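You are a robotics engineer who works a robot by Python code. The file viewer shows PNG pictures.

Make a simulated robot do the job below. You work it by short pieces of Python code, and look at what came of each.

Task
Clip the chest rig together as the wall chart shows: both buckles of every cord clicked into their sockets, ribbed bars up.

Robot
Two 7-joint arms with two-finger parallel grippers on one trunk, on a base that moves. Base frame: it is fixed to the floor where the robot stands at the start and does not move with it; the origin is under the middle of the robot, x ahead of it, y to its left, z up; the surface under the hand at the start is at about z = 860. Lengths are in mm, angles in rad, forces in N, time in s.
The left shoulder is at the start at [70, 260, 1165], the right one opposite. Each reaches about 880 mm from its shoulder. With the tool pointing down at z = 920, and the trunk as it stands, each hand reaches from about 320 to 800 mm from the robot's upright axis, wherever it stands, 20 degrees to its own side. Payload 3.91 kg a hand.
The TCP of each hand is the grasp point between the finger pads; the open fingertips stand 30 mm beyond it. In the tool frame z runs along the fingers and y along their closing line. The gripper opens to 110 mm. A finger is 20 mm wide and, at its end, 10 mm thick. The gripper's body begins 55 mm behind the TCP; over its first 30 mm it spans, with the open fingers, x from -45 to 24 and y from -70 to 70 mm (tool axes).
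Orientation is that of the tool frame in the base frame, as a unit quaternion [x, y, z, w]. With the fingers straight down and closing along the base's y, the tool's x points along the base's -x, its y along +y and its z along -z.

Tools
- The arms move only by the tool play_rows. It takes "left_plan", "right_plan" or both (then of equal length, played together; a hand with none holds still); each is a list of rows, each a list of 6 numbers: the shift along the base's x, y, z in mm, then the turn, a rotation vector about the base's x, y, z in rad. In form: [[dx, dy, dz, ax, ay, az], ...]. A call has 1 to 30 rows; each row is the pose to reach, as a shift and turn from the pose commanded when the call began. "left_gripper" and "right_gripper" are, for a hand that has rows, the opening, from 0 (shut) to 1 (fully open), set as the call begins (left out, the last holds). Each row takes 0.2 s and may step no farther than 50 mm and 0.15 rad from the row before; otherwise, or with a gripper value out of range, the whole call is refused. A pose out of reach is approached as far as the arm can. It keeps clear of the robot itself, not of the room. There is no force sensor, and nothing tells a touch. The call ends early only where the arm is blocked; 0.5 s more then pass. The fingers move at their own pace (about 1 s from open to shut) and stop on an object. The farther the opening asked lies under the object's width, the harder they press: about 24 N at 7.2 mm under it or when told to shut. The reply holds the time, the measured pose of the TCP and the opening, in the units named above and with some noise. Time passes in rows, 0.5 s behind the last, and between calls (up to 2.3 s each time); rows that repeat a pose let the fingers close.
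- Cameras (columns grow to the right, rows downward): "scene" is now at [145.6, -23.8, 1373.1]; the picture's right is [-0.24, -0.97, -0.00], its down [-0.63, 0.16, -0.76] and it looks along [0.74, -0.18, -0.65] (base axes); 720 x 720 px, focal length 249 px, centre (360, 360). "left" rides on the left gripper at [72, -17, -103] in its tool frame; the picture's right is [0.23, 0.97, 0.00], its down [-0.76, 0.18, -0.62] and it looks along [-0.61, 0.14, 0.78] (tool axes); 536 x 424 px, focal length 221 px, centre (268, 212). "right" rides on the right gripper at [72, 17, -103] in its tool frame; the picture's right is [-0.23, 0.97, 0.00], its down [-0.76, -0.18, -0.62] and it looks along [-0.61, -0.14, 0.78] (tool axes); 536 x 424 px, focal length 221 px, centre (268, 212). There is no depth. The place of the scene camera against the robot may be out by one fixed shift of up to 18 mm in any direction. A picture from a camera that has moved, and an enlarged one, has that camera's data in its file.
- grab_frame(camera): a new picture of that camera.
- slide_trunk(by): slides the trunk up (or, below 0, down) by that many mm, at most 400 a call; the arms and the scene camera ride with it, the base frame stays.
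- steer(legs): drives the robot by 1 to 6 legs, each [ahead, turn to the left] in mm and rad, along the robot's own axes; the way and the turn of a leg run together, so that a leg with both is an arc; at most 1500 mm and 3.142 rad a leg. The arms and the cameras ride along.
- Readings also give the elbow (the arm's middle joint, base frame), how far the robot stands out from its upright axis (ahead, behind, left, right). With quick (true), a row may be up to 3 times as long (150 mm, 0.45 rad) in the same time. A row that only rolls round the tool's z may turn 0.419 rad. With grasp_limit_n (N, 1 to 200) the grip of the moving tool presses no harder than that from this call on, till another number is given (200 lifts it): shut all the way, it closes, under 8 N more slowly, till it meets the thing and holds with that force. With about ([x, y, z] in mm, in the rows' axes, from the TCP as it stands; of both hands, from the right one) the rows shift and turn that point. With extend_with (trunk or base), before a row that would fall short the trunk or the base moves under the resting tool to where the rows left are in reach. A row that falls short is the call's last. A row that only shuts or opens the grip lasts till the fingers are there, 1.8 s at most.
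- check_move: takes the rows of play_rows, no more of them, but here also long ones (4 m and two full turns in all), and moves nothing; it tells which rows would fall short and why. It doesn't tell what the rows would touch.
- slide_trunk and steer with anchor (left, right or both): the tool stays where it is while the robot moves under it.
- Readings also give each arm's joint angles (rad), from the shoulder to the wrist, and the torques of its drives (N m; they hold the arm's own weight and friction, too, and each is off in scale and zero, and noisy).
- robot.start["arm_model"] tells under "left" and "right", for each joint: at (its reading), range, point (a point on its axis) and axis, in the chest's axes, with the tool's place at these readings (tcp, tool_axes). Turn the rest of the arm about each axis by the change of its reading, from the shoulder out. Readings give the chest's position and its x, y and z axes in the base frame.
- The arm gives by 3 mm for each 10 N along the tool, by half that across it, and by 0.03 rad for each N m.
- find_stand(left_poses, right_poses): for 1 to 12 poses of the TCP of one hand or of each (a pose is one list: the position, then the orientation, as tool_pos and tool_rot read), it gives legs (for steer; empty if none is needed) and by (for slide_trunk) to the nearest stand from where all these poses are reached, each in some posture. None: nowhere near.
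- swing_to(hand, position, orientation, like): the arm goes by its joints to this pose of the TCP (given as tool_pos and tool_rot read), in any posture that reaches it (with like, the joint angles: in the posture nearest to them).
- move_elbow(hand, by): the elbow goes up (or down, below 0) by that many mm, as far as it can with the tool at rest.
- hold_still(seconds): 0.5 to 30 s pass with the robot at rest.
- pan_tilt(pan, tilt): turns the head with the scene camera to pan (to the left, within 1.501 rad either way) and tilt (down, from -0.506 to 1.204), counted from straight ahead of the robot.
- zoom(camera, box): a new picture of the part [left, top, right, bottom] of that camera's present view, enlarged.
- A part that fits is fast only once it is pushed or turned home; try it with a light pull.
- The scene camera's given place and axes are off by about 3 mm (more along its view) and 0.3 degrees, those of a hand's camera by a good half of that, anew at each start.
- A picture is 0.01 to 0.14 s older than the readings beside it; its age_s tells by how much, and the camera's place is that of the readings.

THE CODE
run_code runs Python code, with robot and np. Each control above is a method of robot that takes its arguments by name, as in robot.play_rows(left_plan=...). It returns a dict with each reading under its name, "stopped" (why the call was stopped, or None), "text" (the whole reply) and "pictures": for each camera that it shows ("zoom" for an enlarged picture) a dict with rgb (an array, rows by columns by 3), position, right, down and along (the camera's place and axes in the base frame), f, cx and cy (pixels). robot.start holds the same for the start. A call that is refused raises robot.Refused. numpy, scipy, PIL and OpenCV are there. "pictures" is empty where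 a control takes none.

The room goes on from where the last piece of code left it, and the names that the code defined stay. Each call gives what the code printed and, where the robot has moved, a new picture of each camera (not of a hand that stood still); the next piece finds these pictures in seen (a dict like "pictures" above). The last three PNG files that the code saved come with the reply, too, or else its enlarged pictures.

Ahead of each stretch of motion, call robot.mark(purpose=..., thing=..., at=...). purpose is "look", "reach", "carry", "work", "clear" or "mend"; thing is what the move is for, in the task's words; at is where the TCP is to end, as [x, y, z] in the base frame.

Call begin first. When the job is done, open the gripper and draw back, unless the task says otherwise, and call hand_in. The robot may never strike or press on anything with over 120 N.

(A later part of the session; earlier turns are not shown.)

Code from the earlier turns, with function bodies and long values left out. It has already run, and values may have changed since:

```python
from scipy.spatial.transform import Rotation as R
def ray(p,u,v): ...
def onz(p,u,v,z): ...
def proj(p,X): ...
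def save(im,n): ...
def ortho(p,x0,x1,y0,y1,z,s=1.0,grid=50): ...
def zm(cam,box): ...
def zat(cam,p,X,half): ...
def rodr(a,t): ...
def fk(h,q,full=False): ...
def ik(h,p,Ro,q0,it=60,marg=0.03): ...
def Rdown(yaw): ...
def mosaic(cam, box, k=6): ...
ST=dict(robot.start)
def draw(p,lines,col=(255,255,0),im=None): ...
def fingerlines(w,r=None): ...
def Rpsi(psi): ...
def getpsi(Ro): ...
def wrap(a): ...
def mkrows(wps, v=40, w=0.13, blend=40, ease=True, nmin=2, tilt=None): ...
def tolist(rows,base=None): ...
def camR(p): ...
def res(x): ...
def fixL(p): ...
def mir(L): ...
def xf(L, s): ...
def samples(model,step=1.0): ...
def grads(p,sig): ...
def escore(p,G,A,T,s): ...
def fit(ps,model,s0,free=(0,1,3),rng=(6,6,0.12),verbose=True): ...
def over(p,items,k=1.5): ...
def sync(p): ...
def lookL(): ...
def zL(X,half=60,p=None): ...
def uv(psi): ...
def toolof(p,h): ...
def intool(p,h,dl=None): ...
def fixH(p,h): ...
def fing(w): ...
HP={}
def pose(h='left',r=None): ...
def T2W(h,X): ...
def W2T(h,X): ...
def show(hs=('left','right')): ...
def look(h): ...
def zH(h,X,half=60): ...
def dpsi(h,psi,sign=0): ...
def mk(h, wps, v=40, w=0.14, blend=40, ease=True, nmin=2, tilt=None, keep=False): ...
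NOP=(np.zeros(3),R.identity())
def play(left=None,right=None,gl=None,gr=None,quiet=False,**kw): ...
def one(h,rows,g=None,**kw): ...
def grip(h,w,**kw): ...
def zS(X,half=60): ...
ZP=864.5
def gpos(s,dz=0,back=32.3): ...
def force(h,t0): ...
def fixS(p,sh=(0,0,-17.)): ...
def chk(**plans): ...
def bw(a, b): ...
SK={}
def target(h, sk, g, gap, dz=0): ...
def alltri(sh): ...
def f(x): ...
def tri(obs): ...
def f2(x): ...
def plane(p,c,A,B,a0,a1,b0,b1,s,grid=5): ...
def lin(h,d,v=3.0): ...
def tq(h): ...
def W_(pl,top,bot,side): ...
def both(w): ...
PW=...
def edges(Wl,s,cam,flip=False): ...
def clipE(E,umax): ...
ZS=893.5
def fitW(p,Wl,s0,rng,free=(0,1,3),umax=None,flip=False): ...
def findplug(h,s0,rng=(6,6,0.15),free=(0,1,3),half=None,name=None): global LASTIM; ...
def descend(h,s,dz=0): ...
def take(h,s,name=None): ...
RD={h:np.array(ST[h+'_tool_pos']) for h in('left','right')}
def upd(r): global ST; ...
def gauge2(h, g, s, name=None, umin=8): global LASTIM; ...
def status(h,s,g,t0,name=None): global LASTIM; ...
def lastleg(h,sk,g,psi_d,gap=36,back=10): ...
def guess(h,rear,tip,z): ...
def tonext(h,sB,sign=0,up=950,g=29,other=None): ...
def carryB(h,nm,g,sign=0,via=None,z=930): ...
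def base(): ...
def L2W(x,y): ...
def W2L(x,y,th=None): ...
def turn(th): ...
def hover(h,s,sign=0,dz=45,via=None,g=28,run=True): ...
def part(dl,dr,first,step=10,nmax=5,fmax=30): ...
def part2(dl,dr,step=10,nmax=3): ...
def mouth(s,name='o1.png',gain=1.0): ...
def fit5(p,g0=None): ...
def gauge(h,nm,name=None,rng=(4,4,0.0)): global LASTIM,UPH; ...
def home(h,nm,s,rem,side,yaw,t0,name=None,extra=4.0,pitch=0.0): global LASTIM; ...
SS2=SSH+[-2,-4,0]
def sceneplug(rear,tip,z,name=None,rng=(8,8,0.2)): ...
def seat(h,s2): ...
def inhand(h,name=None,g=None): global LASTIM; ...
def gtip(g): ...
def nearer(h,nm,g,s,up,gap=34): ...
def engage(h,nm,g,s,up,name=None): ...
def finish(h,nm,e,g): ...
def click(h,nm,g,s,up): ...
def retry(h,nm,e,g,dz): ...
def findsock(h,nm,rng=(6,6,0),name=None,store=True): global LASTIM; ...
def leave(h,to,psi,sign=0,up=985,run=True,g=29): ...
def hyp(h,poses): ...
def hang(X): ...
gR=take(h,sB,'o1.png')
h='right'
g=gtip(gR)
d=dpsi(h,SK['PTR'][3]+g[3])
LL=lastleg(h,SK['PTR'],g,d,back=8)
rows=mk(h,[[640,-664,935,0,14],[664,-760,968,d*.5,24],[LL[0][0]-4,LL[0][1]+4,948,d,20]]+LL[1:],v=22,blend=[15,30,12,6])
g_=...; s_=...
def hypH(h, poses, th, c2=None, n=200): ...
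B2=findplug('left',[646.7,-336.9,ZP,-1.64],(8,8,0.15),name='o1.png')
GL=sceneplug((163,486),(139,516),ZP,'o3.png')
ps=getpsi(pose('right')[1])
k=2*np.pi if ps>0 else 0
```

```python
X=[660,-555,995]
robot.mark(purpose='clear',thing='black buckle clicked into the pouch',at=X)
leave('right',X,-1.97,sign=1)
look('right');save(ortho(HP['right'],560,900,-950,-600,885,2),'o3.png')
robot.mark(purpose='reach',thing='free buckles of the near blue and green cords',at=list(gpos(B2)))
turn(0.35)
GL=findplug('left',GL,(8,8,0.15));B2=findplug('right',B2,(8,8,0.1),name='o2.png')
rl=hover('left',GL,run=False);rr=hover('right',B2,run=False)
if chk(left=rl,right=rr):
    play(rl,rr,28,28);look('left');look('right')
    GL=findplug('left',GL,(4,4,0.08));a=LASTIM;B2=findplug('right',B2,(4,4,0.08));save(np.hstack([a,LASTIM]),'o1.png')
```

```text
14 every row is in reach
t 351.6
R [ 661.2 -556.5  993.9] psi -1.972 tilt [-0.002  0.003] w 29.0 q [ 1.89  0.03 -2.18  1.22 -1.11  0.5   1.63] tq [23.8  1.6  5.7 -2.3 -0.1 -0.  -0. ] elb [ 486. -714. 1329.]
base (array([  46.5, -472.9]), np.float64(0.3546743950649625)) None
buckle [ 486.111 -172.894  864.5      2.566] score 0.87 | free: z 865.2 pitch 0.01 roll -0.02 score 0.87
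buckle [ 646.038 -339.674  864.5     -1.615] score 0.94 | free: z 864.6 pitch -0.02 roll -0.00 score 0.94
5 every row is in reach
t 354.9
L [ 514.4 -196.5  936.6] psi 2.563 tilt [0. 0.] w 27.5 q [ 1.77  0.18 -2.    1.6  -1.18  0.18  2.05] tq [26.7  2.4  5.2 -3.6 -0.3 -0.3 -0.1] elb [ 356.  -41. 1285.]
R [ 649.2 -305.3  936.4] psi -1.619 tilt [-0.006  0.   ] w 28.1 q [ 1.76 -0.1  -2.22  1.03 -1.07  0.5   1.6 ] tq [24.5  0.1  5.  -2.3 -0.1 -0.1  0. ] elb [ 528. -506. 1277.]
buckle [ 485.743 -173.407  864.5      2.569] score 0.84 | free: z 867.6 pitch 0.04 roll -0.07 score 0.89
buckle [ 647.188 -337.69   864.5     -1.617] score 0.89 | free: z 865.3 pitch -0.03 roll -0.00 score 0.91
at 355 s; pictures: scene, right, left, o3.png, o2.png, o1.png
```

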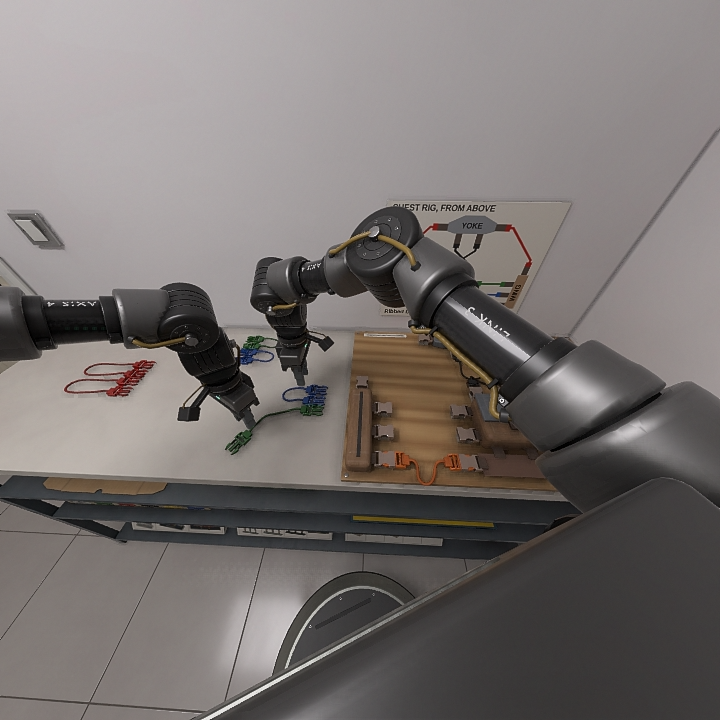

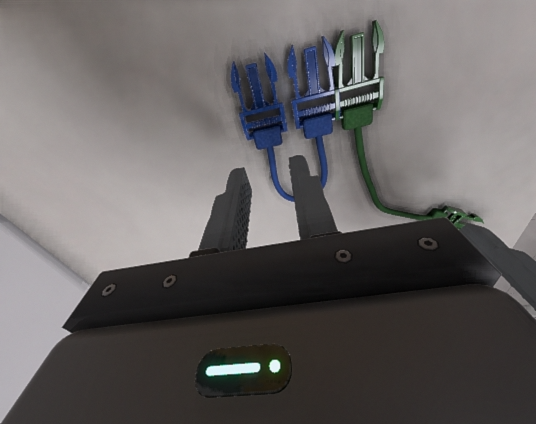

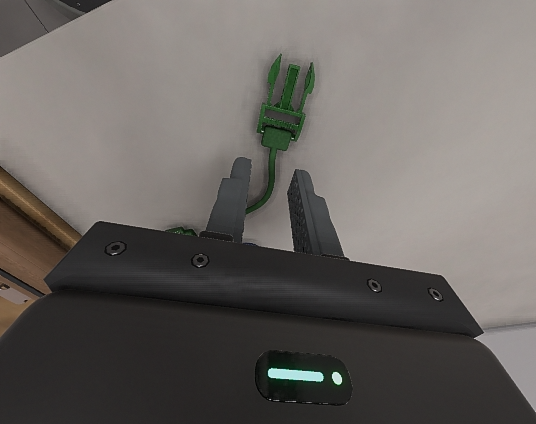

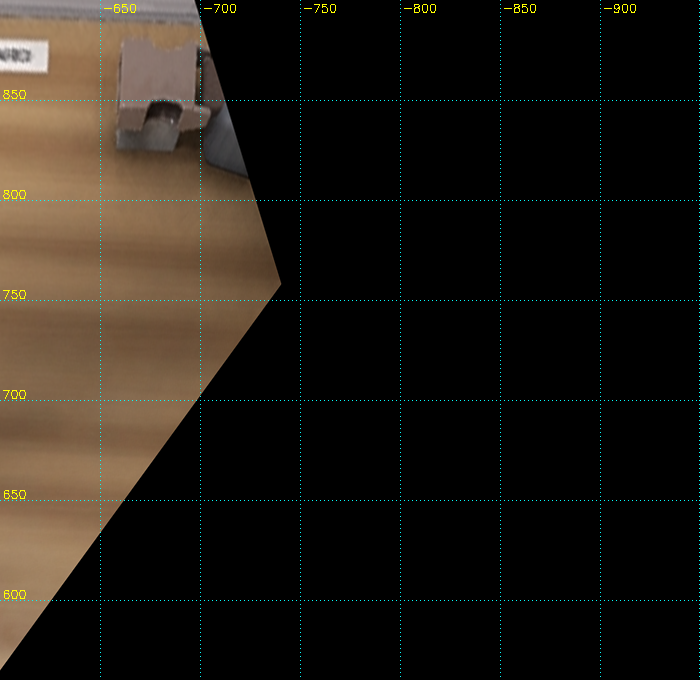

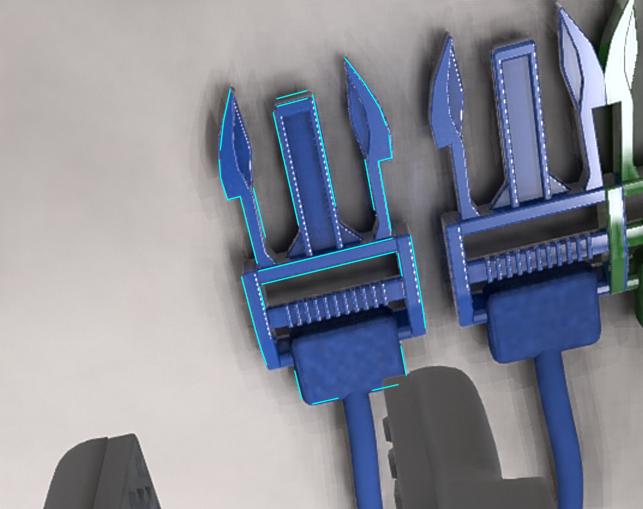

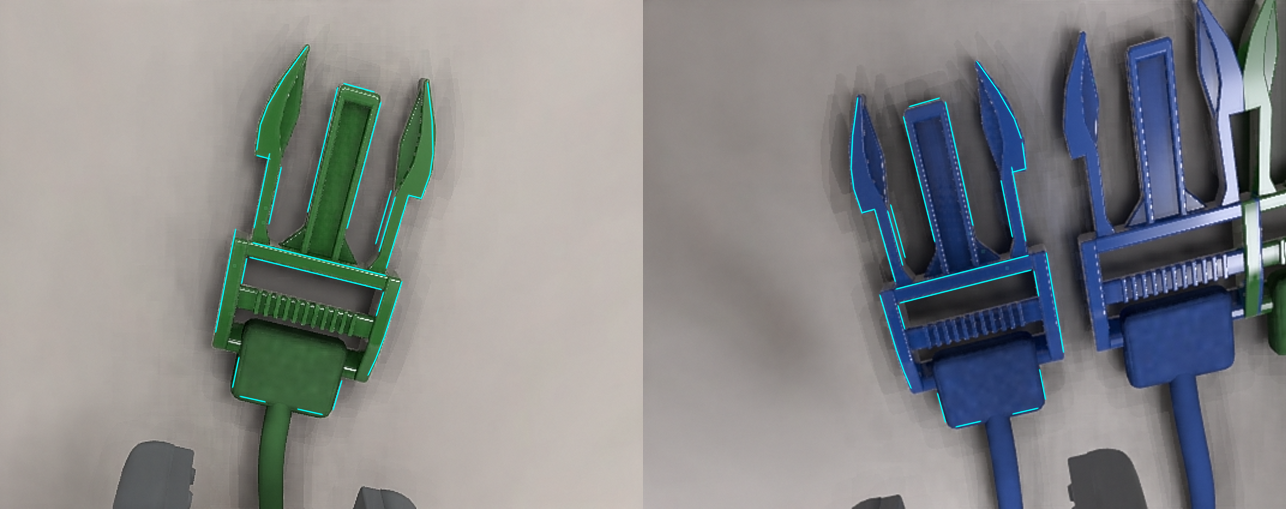

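```python
def take2(S,name='o1.png'):
    rows={}
    for h,s in S.items():
        G=gpos(s,0,35.0);d=dpsi(h,s[3]);rows[h]=mk(h,[[G[0],G[1],G[2]+20,d,14],[*G,d,9]],blend=8)
    play(**rows,quiet=True);S2={};ims=[]
    for h,s in S.items():
        look(h);p=zH(h,s[:3],90);s2,E,sc=fitW(p,PW,s,(2.5,2.5,0.05));S2[h]=s2;t=W2T(h,s2[:3])
        print(h,'at bottom, buckle in tool',t,'dpsi %.3f'%wrap(s2[3]-getpsi(pose(h)[1])),'z',pose(h)[0][2],RD[h][2],'score %.2f'%sc)
        ims.append(over(p,[(E,s2),([T2W(h,L) for L in fing(ST[h+'_grip_width'])],None)],1.2))
    save(np.hstack(ims),name)
    for h in S:
        t=W2T(h,S2[h][:3]);assert abs(t[1])<3 and 31.5<t[0]<38.5 and t[2]<29.5,'not beside the tab'
    for h in S:
        G=gpos(S2[h],-0.4,32.0);p0=pose(h)[0];d=G-p0;d[2]=np.clip(G[2]-(p0[2]+RD[h][2])/2,-1.5,0.3)*0.7-0.2;rows[h]=[(d,R.identity())]
    play(**rows,quiet=True);play([NOP],[NOP],0,0,quiet=True)
    out=[];ims=[]
    for h in S:
        out.append(inhand(h));ims.append(LASTIM);print('   w',ST[h+'_grip_width'],'grip z',pose(h)[0][2]-S2[h][2])
    save(np.hstack(ims),'o2.png');return out
gL,gR=take2({'left':GL,'right':B2});show()
```

```text
left at bottom, buckle in tool [36.625 -1.532 25.668] dpsi -0.002 z 890.14 891.7 score 0.86
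right at bottom, buckle in tool [34.602 -1.107 24.95 ] dpsi 0.005 z 889.41 890.2 score 0.89
left in hand [32.316 -0.439 25.106 -0.016  0.03 ] score 0.89
   w 20.6 grip z 25.16999999999996
right in hand [32.898  0.074 26.252  0.012  0.03 ] score 0.92
   w 20.8 grip z 25.659999999999968
L [ 511.1 -189.3  889.7] psi 2.572 tilt [0.001 0.002] w 20.6 q [ 1.69  0.17 -2.05  1.56 -1.11  0.12  2.03] tq [26.4  0.8  4.8 -3.3 -0.3 -0.2 -0.1] elb [ 360.  -39. 1257.]
R [ 647.6 -305.3  890.2] psi -1.613 tilt [0.001 0.001] w 20.8 q [ 1.68 -0.11 -2.24  0.99 -1.03  0.44  1.58] tq [24.3  0.1  4.7 -2.3 -0.   0.1 -0. ] elb [ 531. -503. 1242.]
at 358 s; pictures: scene, right, left, o1.png, o2.png
```

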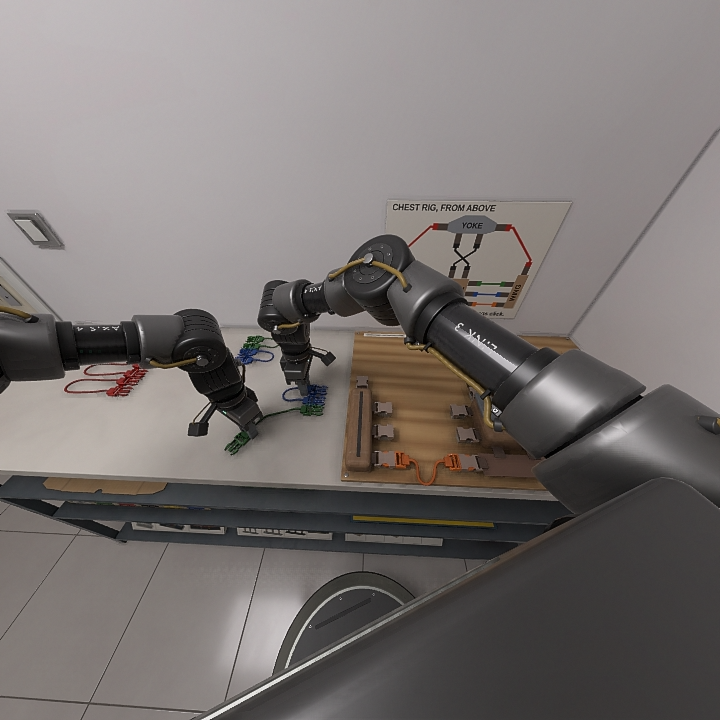

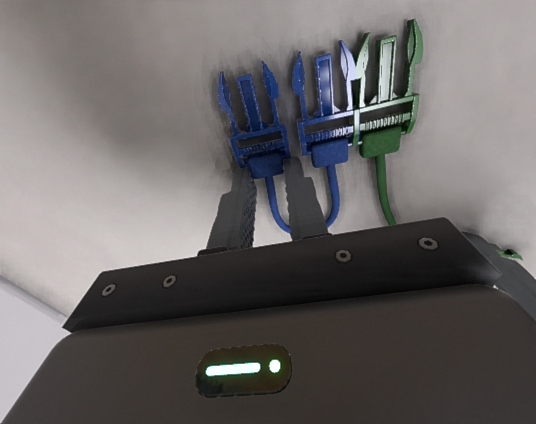

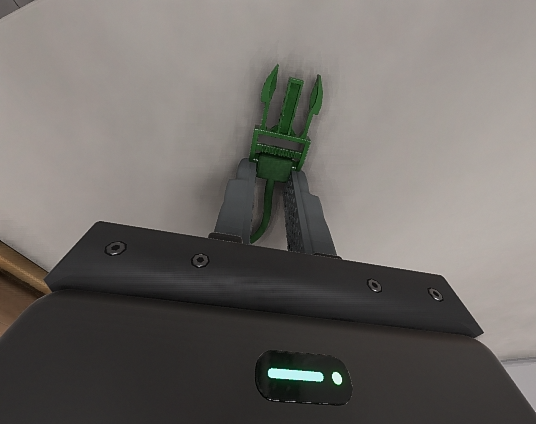

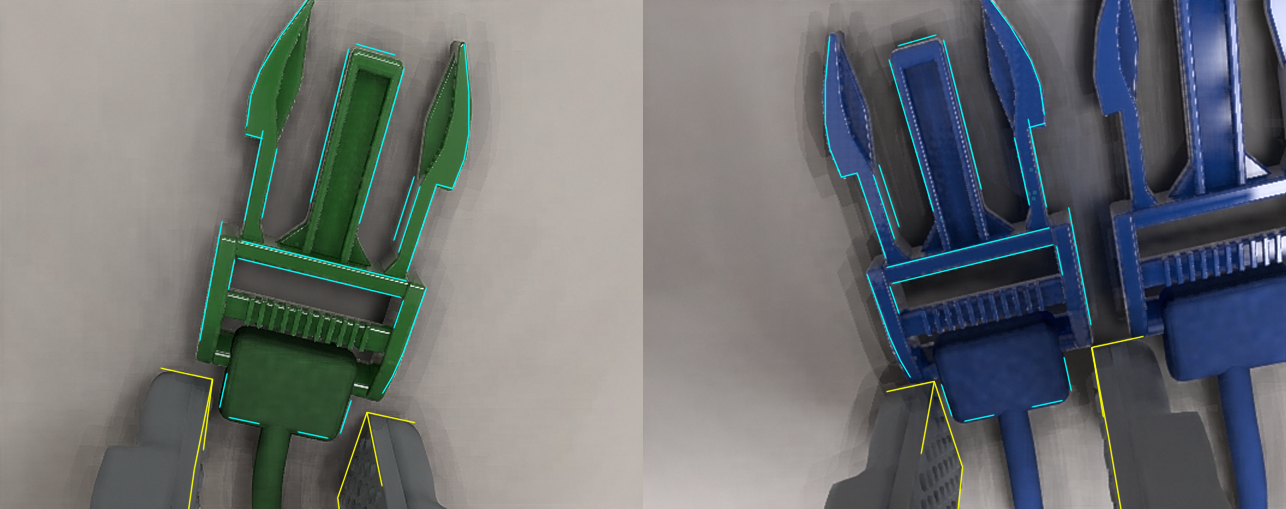

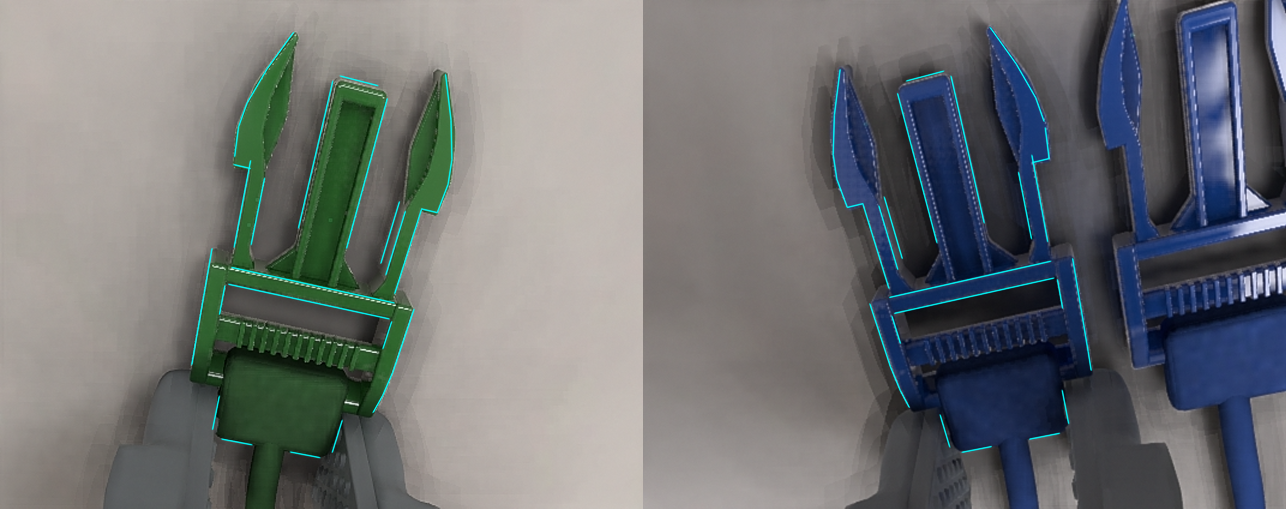

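```python
XL=[487,-163,1135];XR=[600,-416,1135]
rl=mk('left',[[511,-190,920,0,16],[505,-195,1030,0],[*XL,-0.1]],v=26,blend=[10,50])
rr=mk('right',[[648,-305,920,0,16],[630,-350,1030,0],[*XR,0.05]],v=30,blend=[10,50])
print(len(rl),len(rr))
if chk(left=rl,right=rr):
    robot.mark(purpose='carry',thing='near green and blue cords, wedged together',at=XR)
    play(rl,rr);look('left');look('right')
    save(zS([545,-290,1060],130)['rgb'],'o1.png')
```

```text
13 13
13 every row is in reach
t 361.5
L [ 485.9 -164.  1133.8] psi 2.473 tilt [0.003 0.001] w 20.6 q [ 2.21  0.27 -2.02  1.71 -1.23  0.58  1.95] tq [23.5  1.6  4.1 -6.  -0.5 -0.5 -0.1] elb [ 280.  -31. 1438.]
R [ 600.  -415.6 1136.6] psi -1.568 tilt [ 0.004 -0.001] w 20.8 q [ 2.2   0.25 -2.04  1.63 -1.24  0.59  1.69] tq [20.1  0.4  6.2 -3.6 -0.2  0.1 -0.1] elb [ 512. -647. 1436.]
at 365 s; pictures: scene, right, left, o1.png
```

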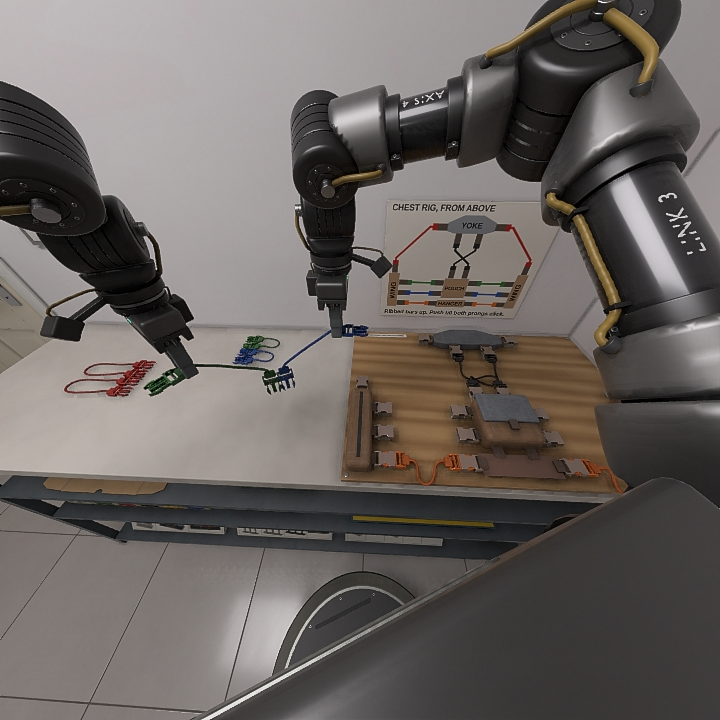

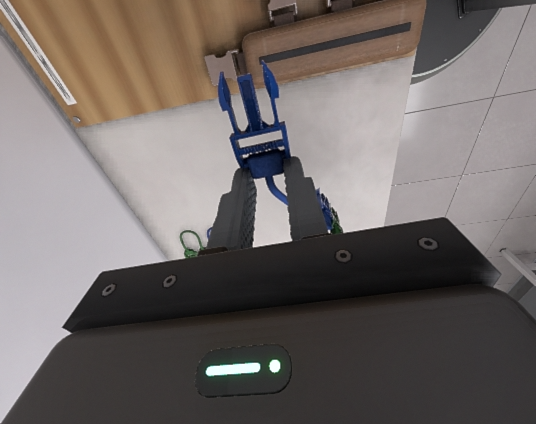

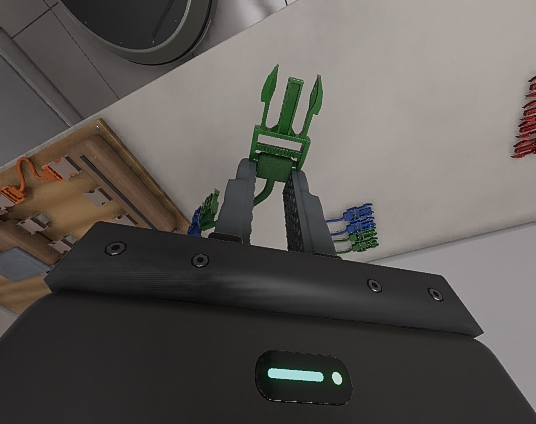

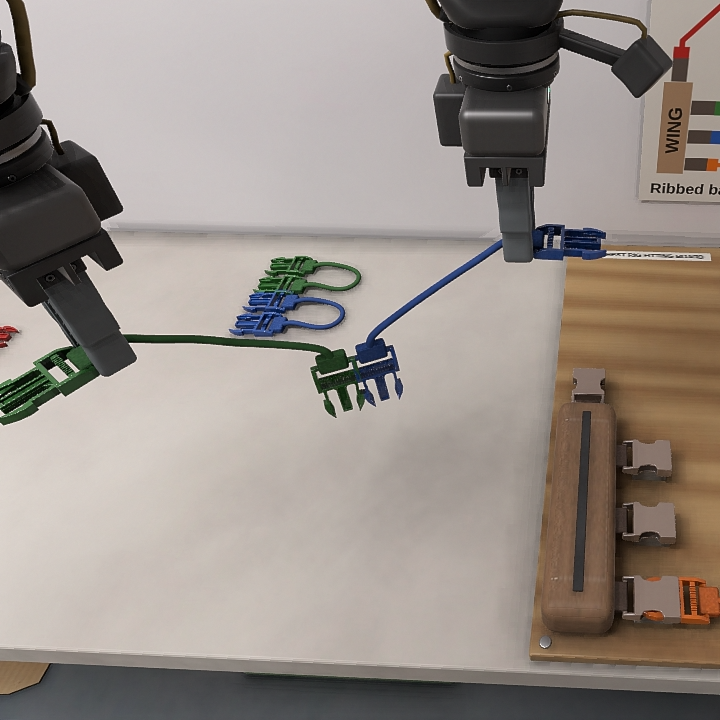

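```python
u=RD['left']-RD['right'];u[2]=0;u/=np.linalg.norm(u)
robot.mark(purpose='work',thing='pull the wedged green and blue buckles apart',at=list(RD['right']-25*u))
ok=part(.5*u,-.5*u,32,step=11,nmax=4,fmax=28);print(ok)
save(zS([545,-290,1030],150)['rgb'],'o1.png');show()
```

```text
5 every row is in reach
distance 307 tension 0.6 20.6 20.8
2 every row is in reach
distance 318 tension 2.2 20.6 20.8
2 every row is in reach
distance 326 tension 6.8 20.6 20.8
2 every row is in reach
distance 332 tension 12.7 20.6 20.8
False
L [ 477.6 -140.  1135. ] psi 2.467 tilt [ 0.003 -0.01 ] w 20.6 q [ 2.22  0.34 -2.03  1.74 -1.24  0.56  1.9 ] tq [23.9  5.   0.3 -5.  -3.8 -0.7 -0.1] elb [ 270.   -9. 1436.]
R [ 611.2 -443.7 1137.7] psi -1.560 tilt [-0.006 -0.014] w 20.8 q [ 2.22  0.31 -2.08  1.65 -1.23  0.59  1.63] tq [20.6  4.2  1.6 -3.6 -3.4 -0.9 -0. ] elb [ 516. -672. 1437.]
at 372 s; pictures: scene, right, left, o1.png
```

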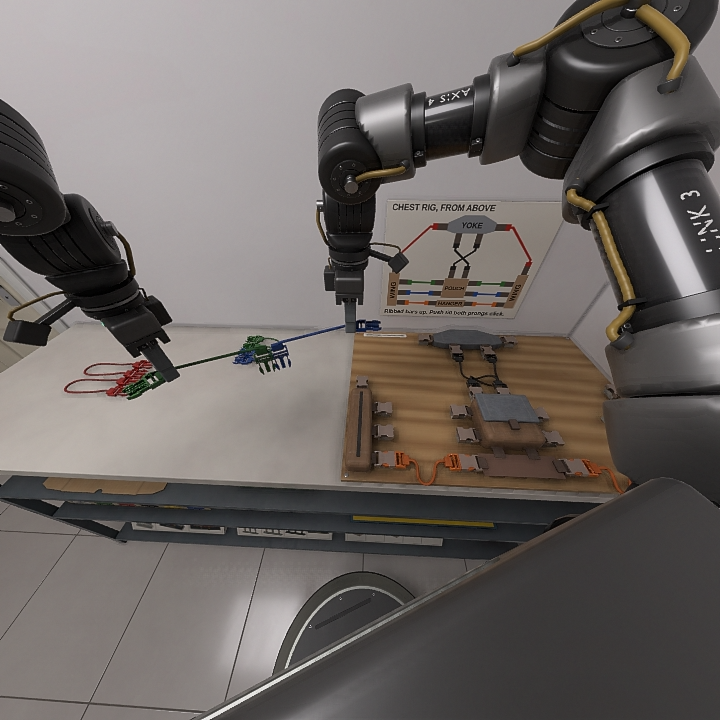

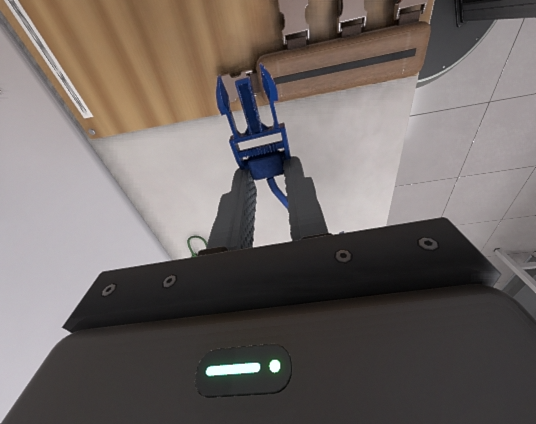

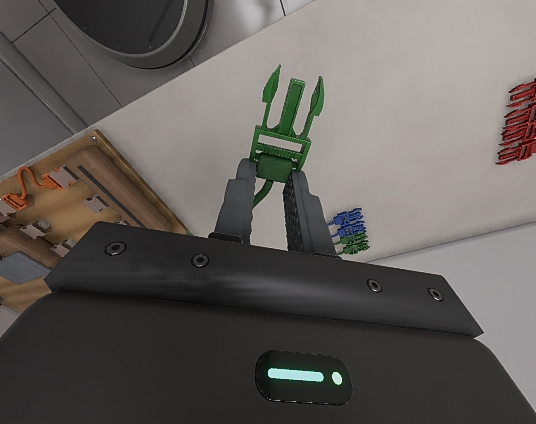

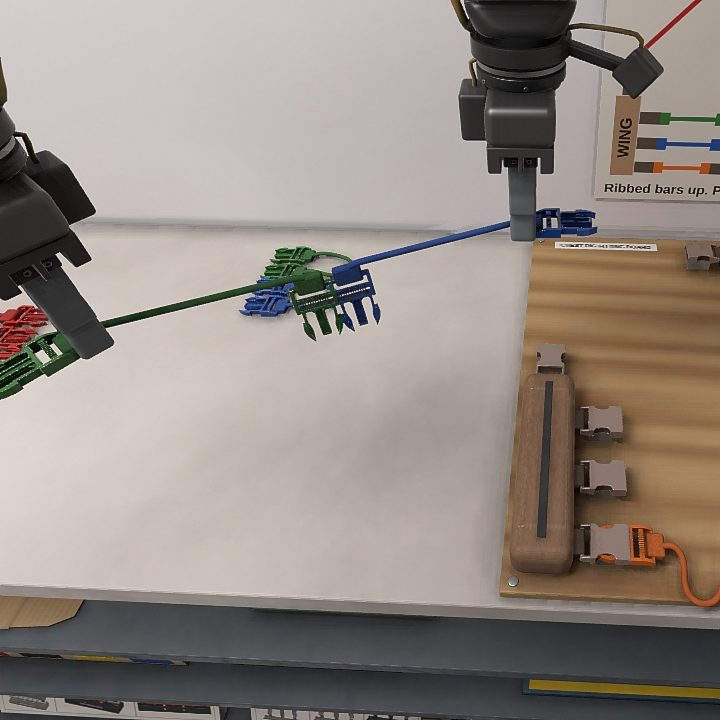

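```python
ok=part2(.5*u,-.5*u,step=11,nmax=3);print(ok)
save(zS([545,-290,1030],150)['rgb'],'o1.png');show()
```

```text
2 every row is in reach
distance 339 tension change 4.6 20.6 20.8
2 every row is in reach
distance 364 tension change -14.0 20.6 20.8
True
L [ 470.  -125.  1133.2] psi 2.471 tilt [-0.003  0.003] w 20.6 q [ 2.23  0.36 -2.04  1.76 -1.25  0.56  1.89] tq [23.4  0.5  4.7 -5.4 -0.3 -0.4 -0.1] elb [ 260.    0. 1436.]
R [ 618.  -457.  1135.6] psi -1.565 tilt [-0.     0.003] w 20.8 q [ 2.22  0.33 -2.09  1.66 -1.24  0.59  1.61] tq [19.8 -0.2  6.1 -3.3 -0.1  0.1 -0.1] elb [ 518. -682. 1435.]
at 375 s; pictures: scene, right, left, o1.png
```

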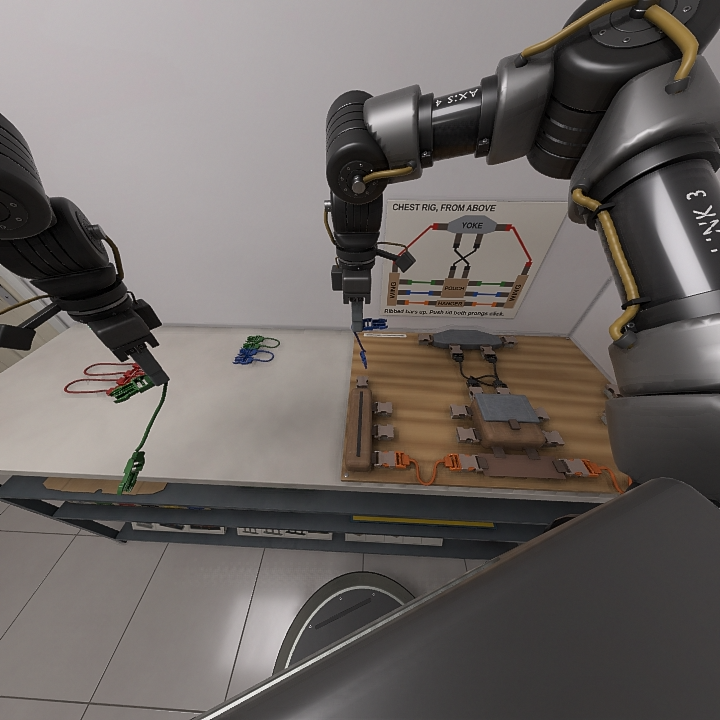

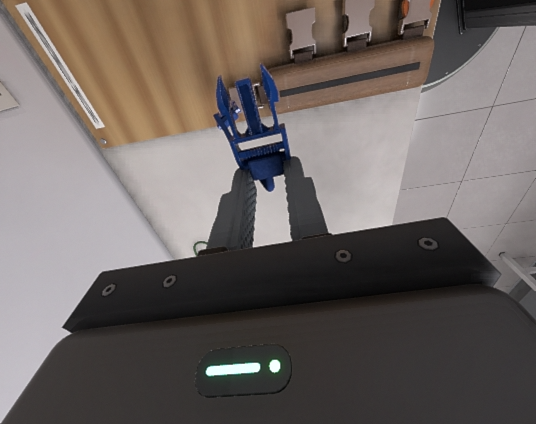

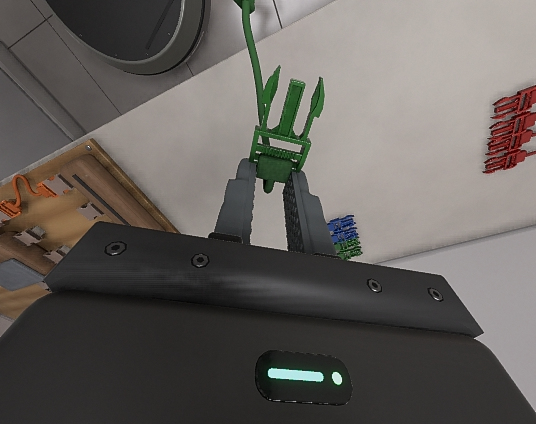

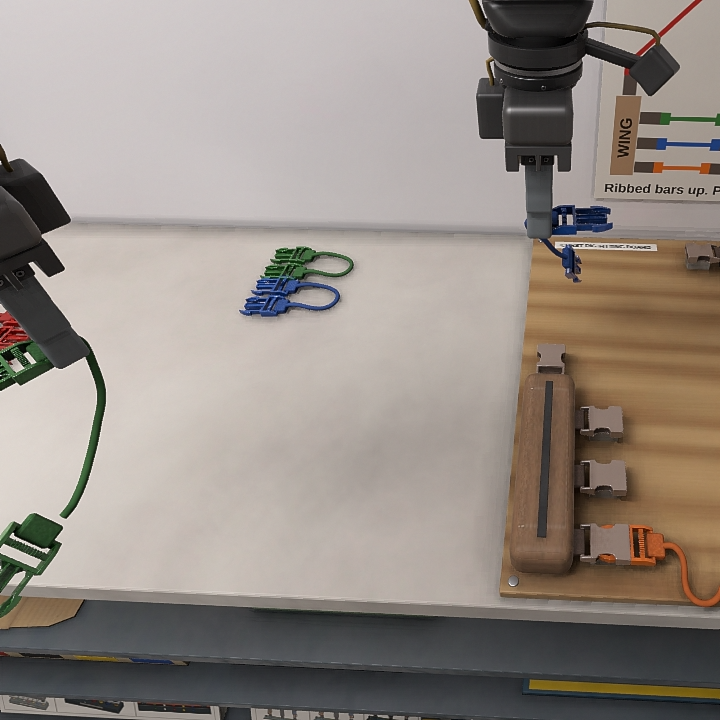

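```python
look('left');look('right')
gL=inhand('left');gR=inhand('right')
def landpath(side,x0,y0,ztd):
    s=1 if side=='left' else -1
    return [[x0,y0,ztd+30,s*2.64],[x0,y0,ztd+6,s*2.64],[x0-6,y0+3*s,ztd-9,s*2.62],[x0-49,y0+24*s,ztd-26,s*2.45],[x0-91,y0+33*s,ztd-59,s*2.15],[x0-123,y0+28*s,ztd-114,s*1.75]]
for th in (-0.25,-0.3,-0.35,-0.4,-0.45):
    hypH('right',landpath('right',604,-1000,1090)+[[474,-990,921,-1.61],[473,-1038,921,-1.61]],th)
    hypH('left',landpath('left',686,-633,1090)+[[558,-619,921,1.53],[560,-570,921,1.53]],th)
```

```text
left in hand [31.874  0.028 24.209  0.002 -0.008] score 1.36
right in hand [31.911 -0.179 24.745 -0.01  -0.046] score 1.27
right th -0.25: every row is in reach
left th -0.25: left hand would fall short: row 1, 2 (row 1: joint 3 at its end (1 is at the shoulder); short by 16.0 mm and 0.052 rad; another posture of the arm reaches the last pose; with extend_with the robot loo
right th -0.30: right hand would fall short: row 1 (row 1: joint 3 at its end (1 is at the shoulder); short by 11.0 mm and 0.017 rad; another posture of the arm reaches the last pose; with extend_with the robot looks
left th -0.30: every row is in reach
right th -0.35: right hand would fall short: row 1, 2, 3 (row 1: joint 3 at its end (1 is at the shoulder); short by 24.0 mm and 0.035 rad; another posture of the arm reaches the last pose; with extend_with the robot
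left th -0.35: every row is in reach
right th -0.40: right hand would fall short: row 1, 2, 3 (row 1: joint 3 at its end (1 is at the shoulder); short by 37.0 mm and 0.052 rad; another posture of the arm reaches the last pose; with extend_with the robot
left th -0.40: every row is in reach
right th -0.45: right hand would fall short: row 1, 2, 3, 4 (row 1: joint 3 at its end (1 is at the shoulder); short by 47.0 mm and 0.07 rad; another posture of the arm reaches the last pose; with extend_with the rob
left th -0.45: every row is in reach
at 393 s; pictures: scene, 745_zoom.png, 747_zoom.png
```

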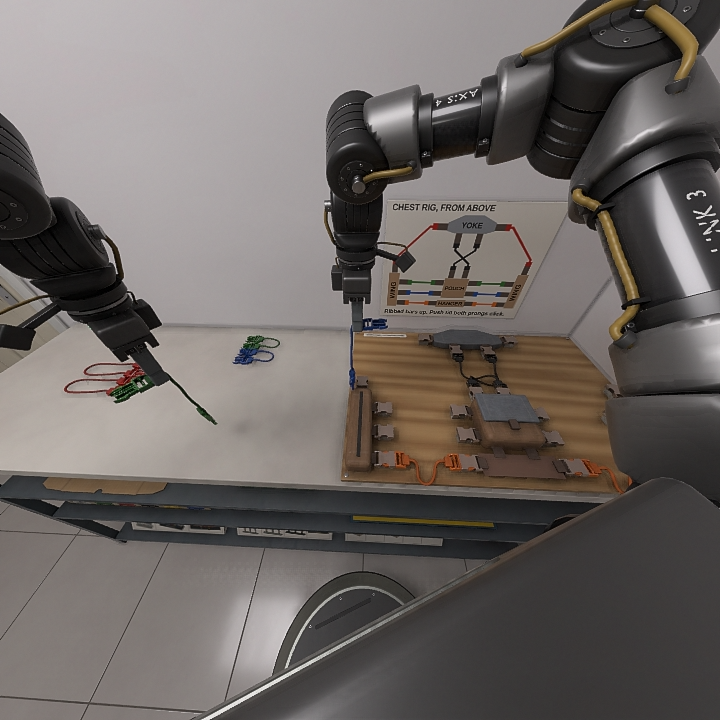

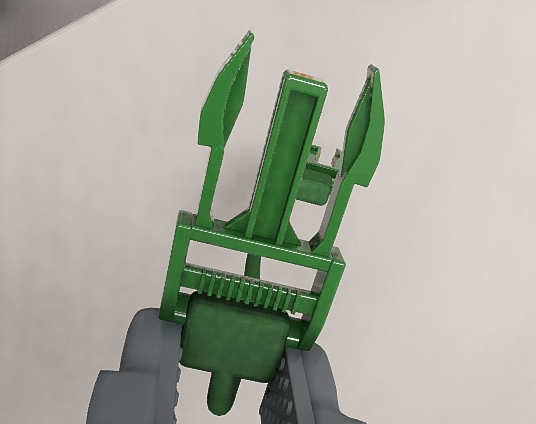

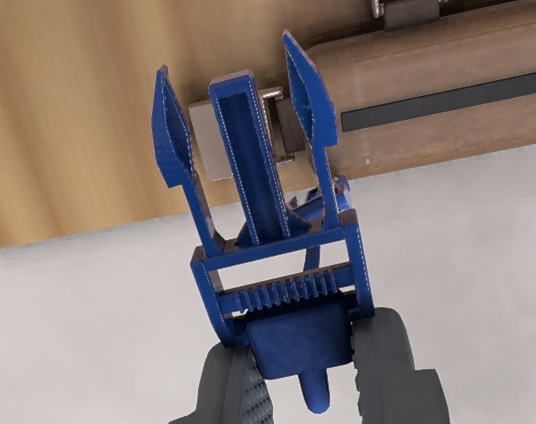

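```python
def pre(X,th):
    # where a hand must stand now, to be at X once the base has turned to th
    c,t0=base();a=t0-th;M=np.array([[np.cos(a),-np.sin(a)],[np.sin(a),np.cos(a)]]);return np.r_[c+M@(np.array(X[:2])-c),X[2]],a
TH=-0.28
XR,a=pre([585,-998,1130],TH);XL,a=pre([600,-400,1135],TH);print(XR,XL,a)
rr=mk('right',[[*XR,dpsi('right',-2.64+a)]],v=22,w=0.08);rl=mk('left',[[*XL,dpsi('left',2.64+a)]],v=22,w=0.08)
if chk(left=rl,right=rr):
    robot.mark(purpose='carry',thing='blue cord to the right corridor, green cord toward the left one',at=[585,-998,1130])
    play(rl,rr,quiet=True);turn(TH);show()
    save(hang(pose('right')[0][:2]+13*uv(0.5)[0][:2]),'o1.png');save(hang(pose('left')[0][:2]+13*uv(-0.5)[0][:2]),'o2.png')
```

```text
[ 791.08  -576.657 1130.   ] [ 448.688  -86.151 1135.   ] 0.634486838193735
13 every row is in reach
base (array([  46.2, -471.9]), np.float64(-0.28816197660152043)) None
L [ 599.9 -404.4 1136.2] psi 2.628 tilt [-0.  0.] w 20.6 q [ 2.25  0.46 -2.06  1.81 -1.28  0.55  2.62] tq [22.7 -0.9  4.5 -6.3 -0.2 -0.2 -0.2] elb [ 495. -185. 1438.]
R [  577.3 -1002.8  1131.7] psi -2.645 tilt [-0.    -0.005] w 20.8 q [ 2.08  0.27 -2.52  0.85 -1.3   0.89  1.25] tq [24.6 -2.4  2.9 -4.1 -0.1 -0.  -0. ] elb [ 336. -919. 1387.]
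at 409 s; pictures: scene, right, left, o1.png, o2.png
```

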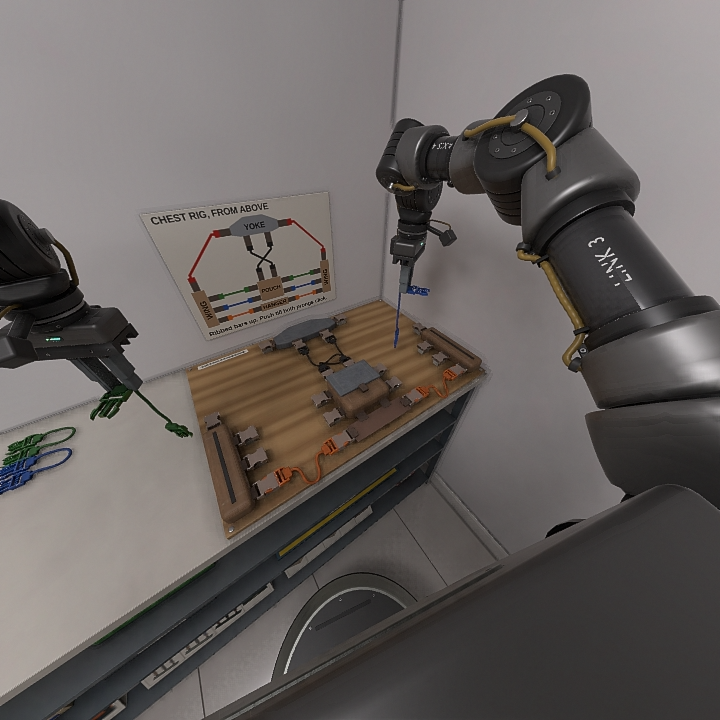

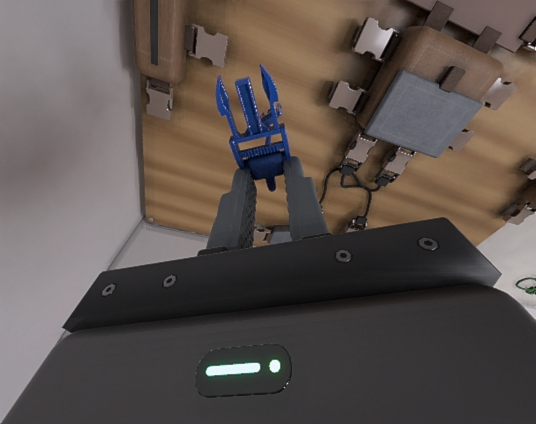

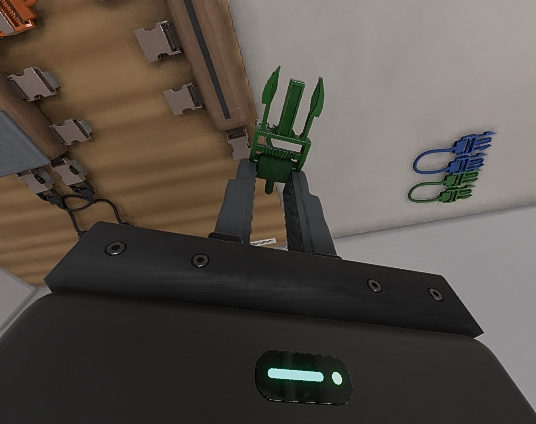

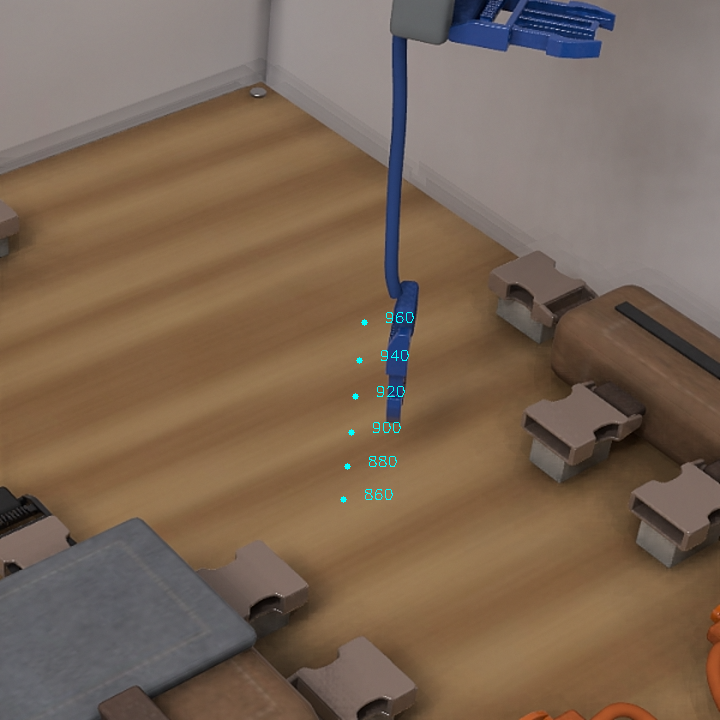

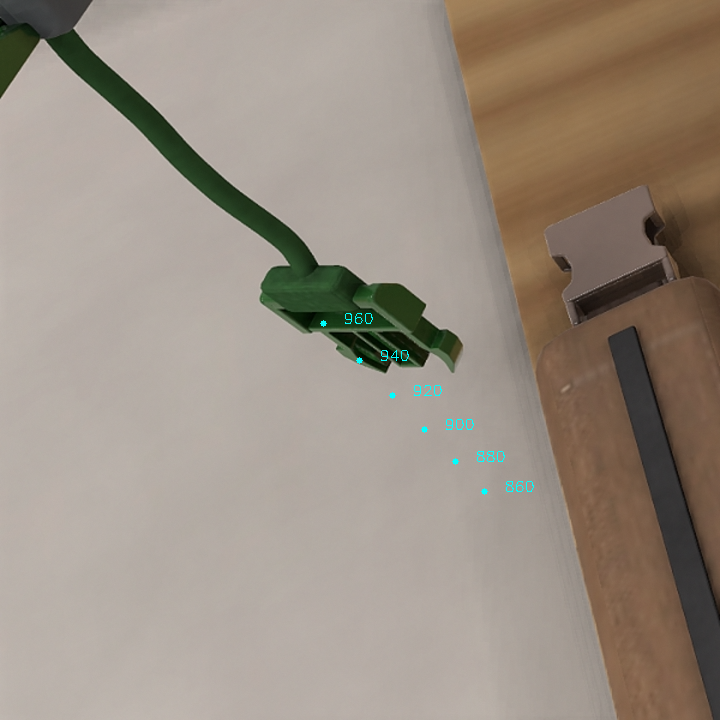

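```python
look('right');look('left');show()
a=hang(pose('right')[0][:2]+13*uv(0.5)[0][:2]);b=hang(pose('left')[0][:2]+13*uv(-0.5)[0][:2]);save(np.hstack([a,b]),'o1.png')
save(np.hstack([zH('right',T2W('right',[-10,0,190]),22)['rgb'],zH('left',T2W('left',[-10,0,190]),22)['rgb']]),'o2.png')
for nm in ('WR3','PR3','PR2','WTR'):
    try: findsock('right',nm,store=False)
    except Exception as ex: print(nm,ex)
```

```text
L [ 599.8 -404.9 1136.3] psi 2.628 tilt [-0.001  0.   ] w 20.6 q [ 2.25  0.46 -2.06  1.81 -1.28  0.55  2.62] tq [22.7 -0.9  4.5 -6.3 -0.2 -0.2 -0.2] elb [ 495. -185. 1438.]
R [  577.2 -1002.7  1131.7] psi -2.645 tilt [-0.    -0.005] w 20.8 q [ 2.08  0.27 -2.52  0.85 -1.3   0.89  1.25] tq [24.6 -2.4  2.9 -4.1 -0.1 -0.  -0. ] elb [ 336. -919. 1387.]
WR3 [  537.038 -1069.059   893.5      -1.606] 1.13
PR3 [ 542.661 -919.71   893.5      1.534] 1.50
PR2 [ 476.478 -917.222  893.5      1.532] 1.42
WTR [  638.471 -1151.098   893.5       3.1  ] 0.77
at 414 s; pictures: o1.png, o2.png
```

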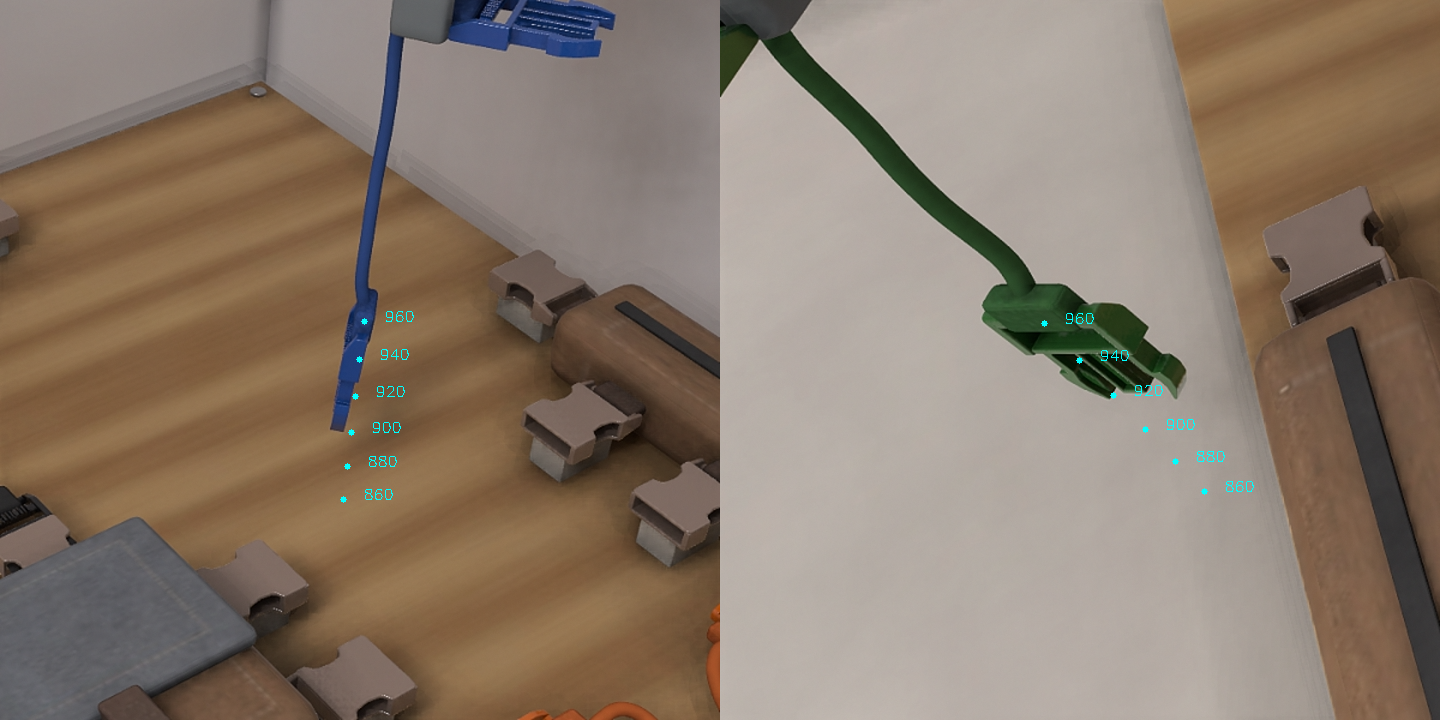

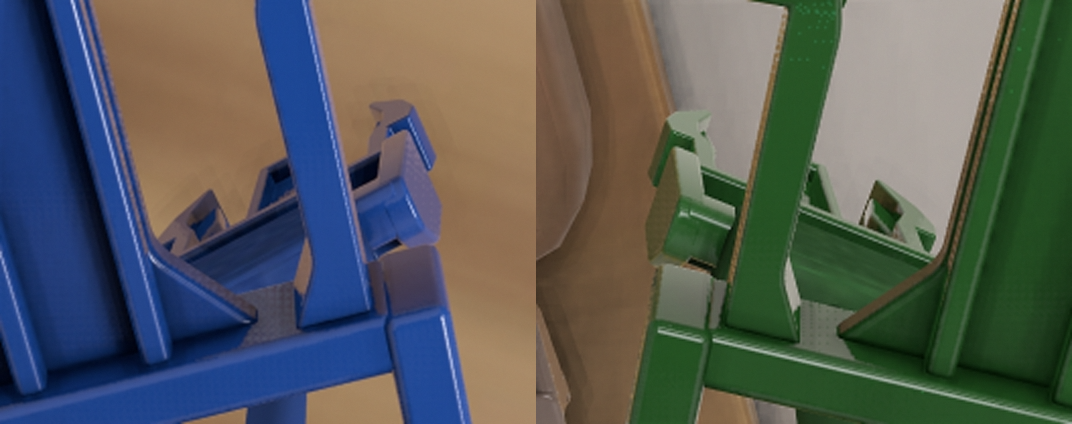

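```python
for nm,v in (('WR3',[537.0,-1069.1]),('PR3',[542.7,-919.7]),('PR2',[476.5,-917.2])): SK[nm][:2]=v
SK['WR2'][:2]=[471,-1066.6]
def land(h,nm,g,x0,y0,ztd,psi0,run=True):
    s=1 if h=='left' else -1;g=gtip(g);d0=dpsi(h,psi0);d=d0+wrap(SK[nm][3]+g[3]-psi0);LL=lastleg(h,SK[nm],g,d);Q=LL[1];w=x0-Q[0]
    W=[[x0,y0,ztd+7,d0,11],[x0-5,y0+3*s,ztd-9,d0+.02*(d-d0),4],[x0-47,y0+23*s,ztd-26,d0+.18*(d-d0),13],[x0-88,y0+31*s,ztd-58,d0+.45*(d-d0),17],[min(x0-112,Q[0]+4),y0+24*s,ztd-112,d0+.8*(d-d0),20]]
    rows=mk(h,W+LL,v=20,blend=[4,8,20,20,20,6,4])
    if not run:return rows
    assert chk(**{h:rows})
    robot.mark(purpose='carry',thing='cord to its wing socket, laying its free buckle down ribs up',at=list(target(h,SK[nm],g,36)[0]))
    one(h,rows)
land('right','WR2',gR,585,-1000,1091,-2.64)
g_,s_,tip=gauge('right','WR2','o1.png');u2=gauge2('right',g_,s_,'o2.png')
save(zS([520,-1000,885],55)['rgb'],'o3.png')
```

```text
28 every row is in reach
t 419.5
R [  477.6 -1000.4   916.7] psi -1.615 tilt [-0.004  0.002] w 20.8 q [ 1.78  0.71 -2.17  1.51 -1.13  0.19  0.55] tq [21.5 -1.9  7.3 -1.1  0.   0.1 -0. ] elb [  264. -1049.  1272.]
WR2: g [32.    -0.056 24.429  0.003 -0.047] (1.17) | socket [  472.7 -1066.7] (0.68, yaw -0.007) z by size 893.1 | tip along -4.1 side 0.2 UP -0.1 yaw -0.013 | tcp z 915.9/916.7
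   scene: socket score 0.51 shift [-3.3 -4.6], prongs up -1.1 (score 0.44, median 0.27)
at 420 s; pictures: scene, right, o1.png, o2.png, o3.png
```

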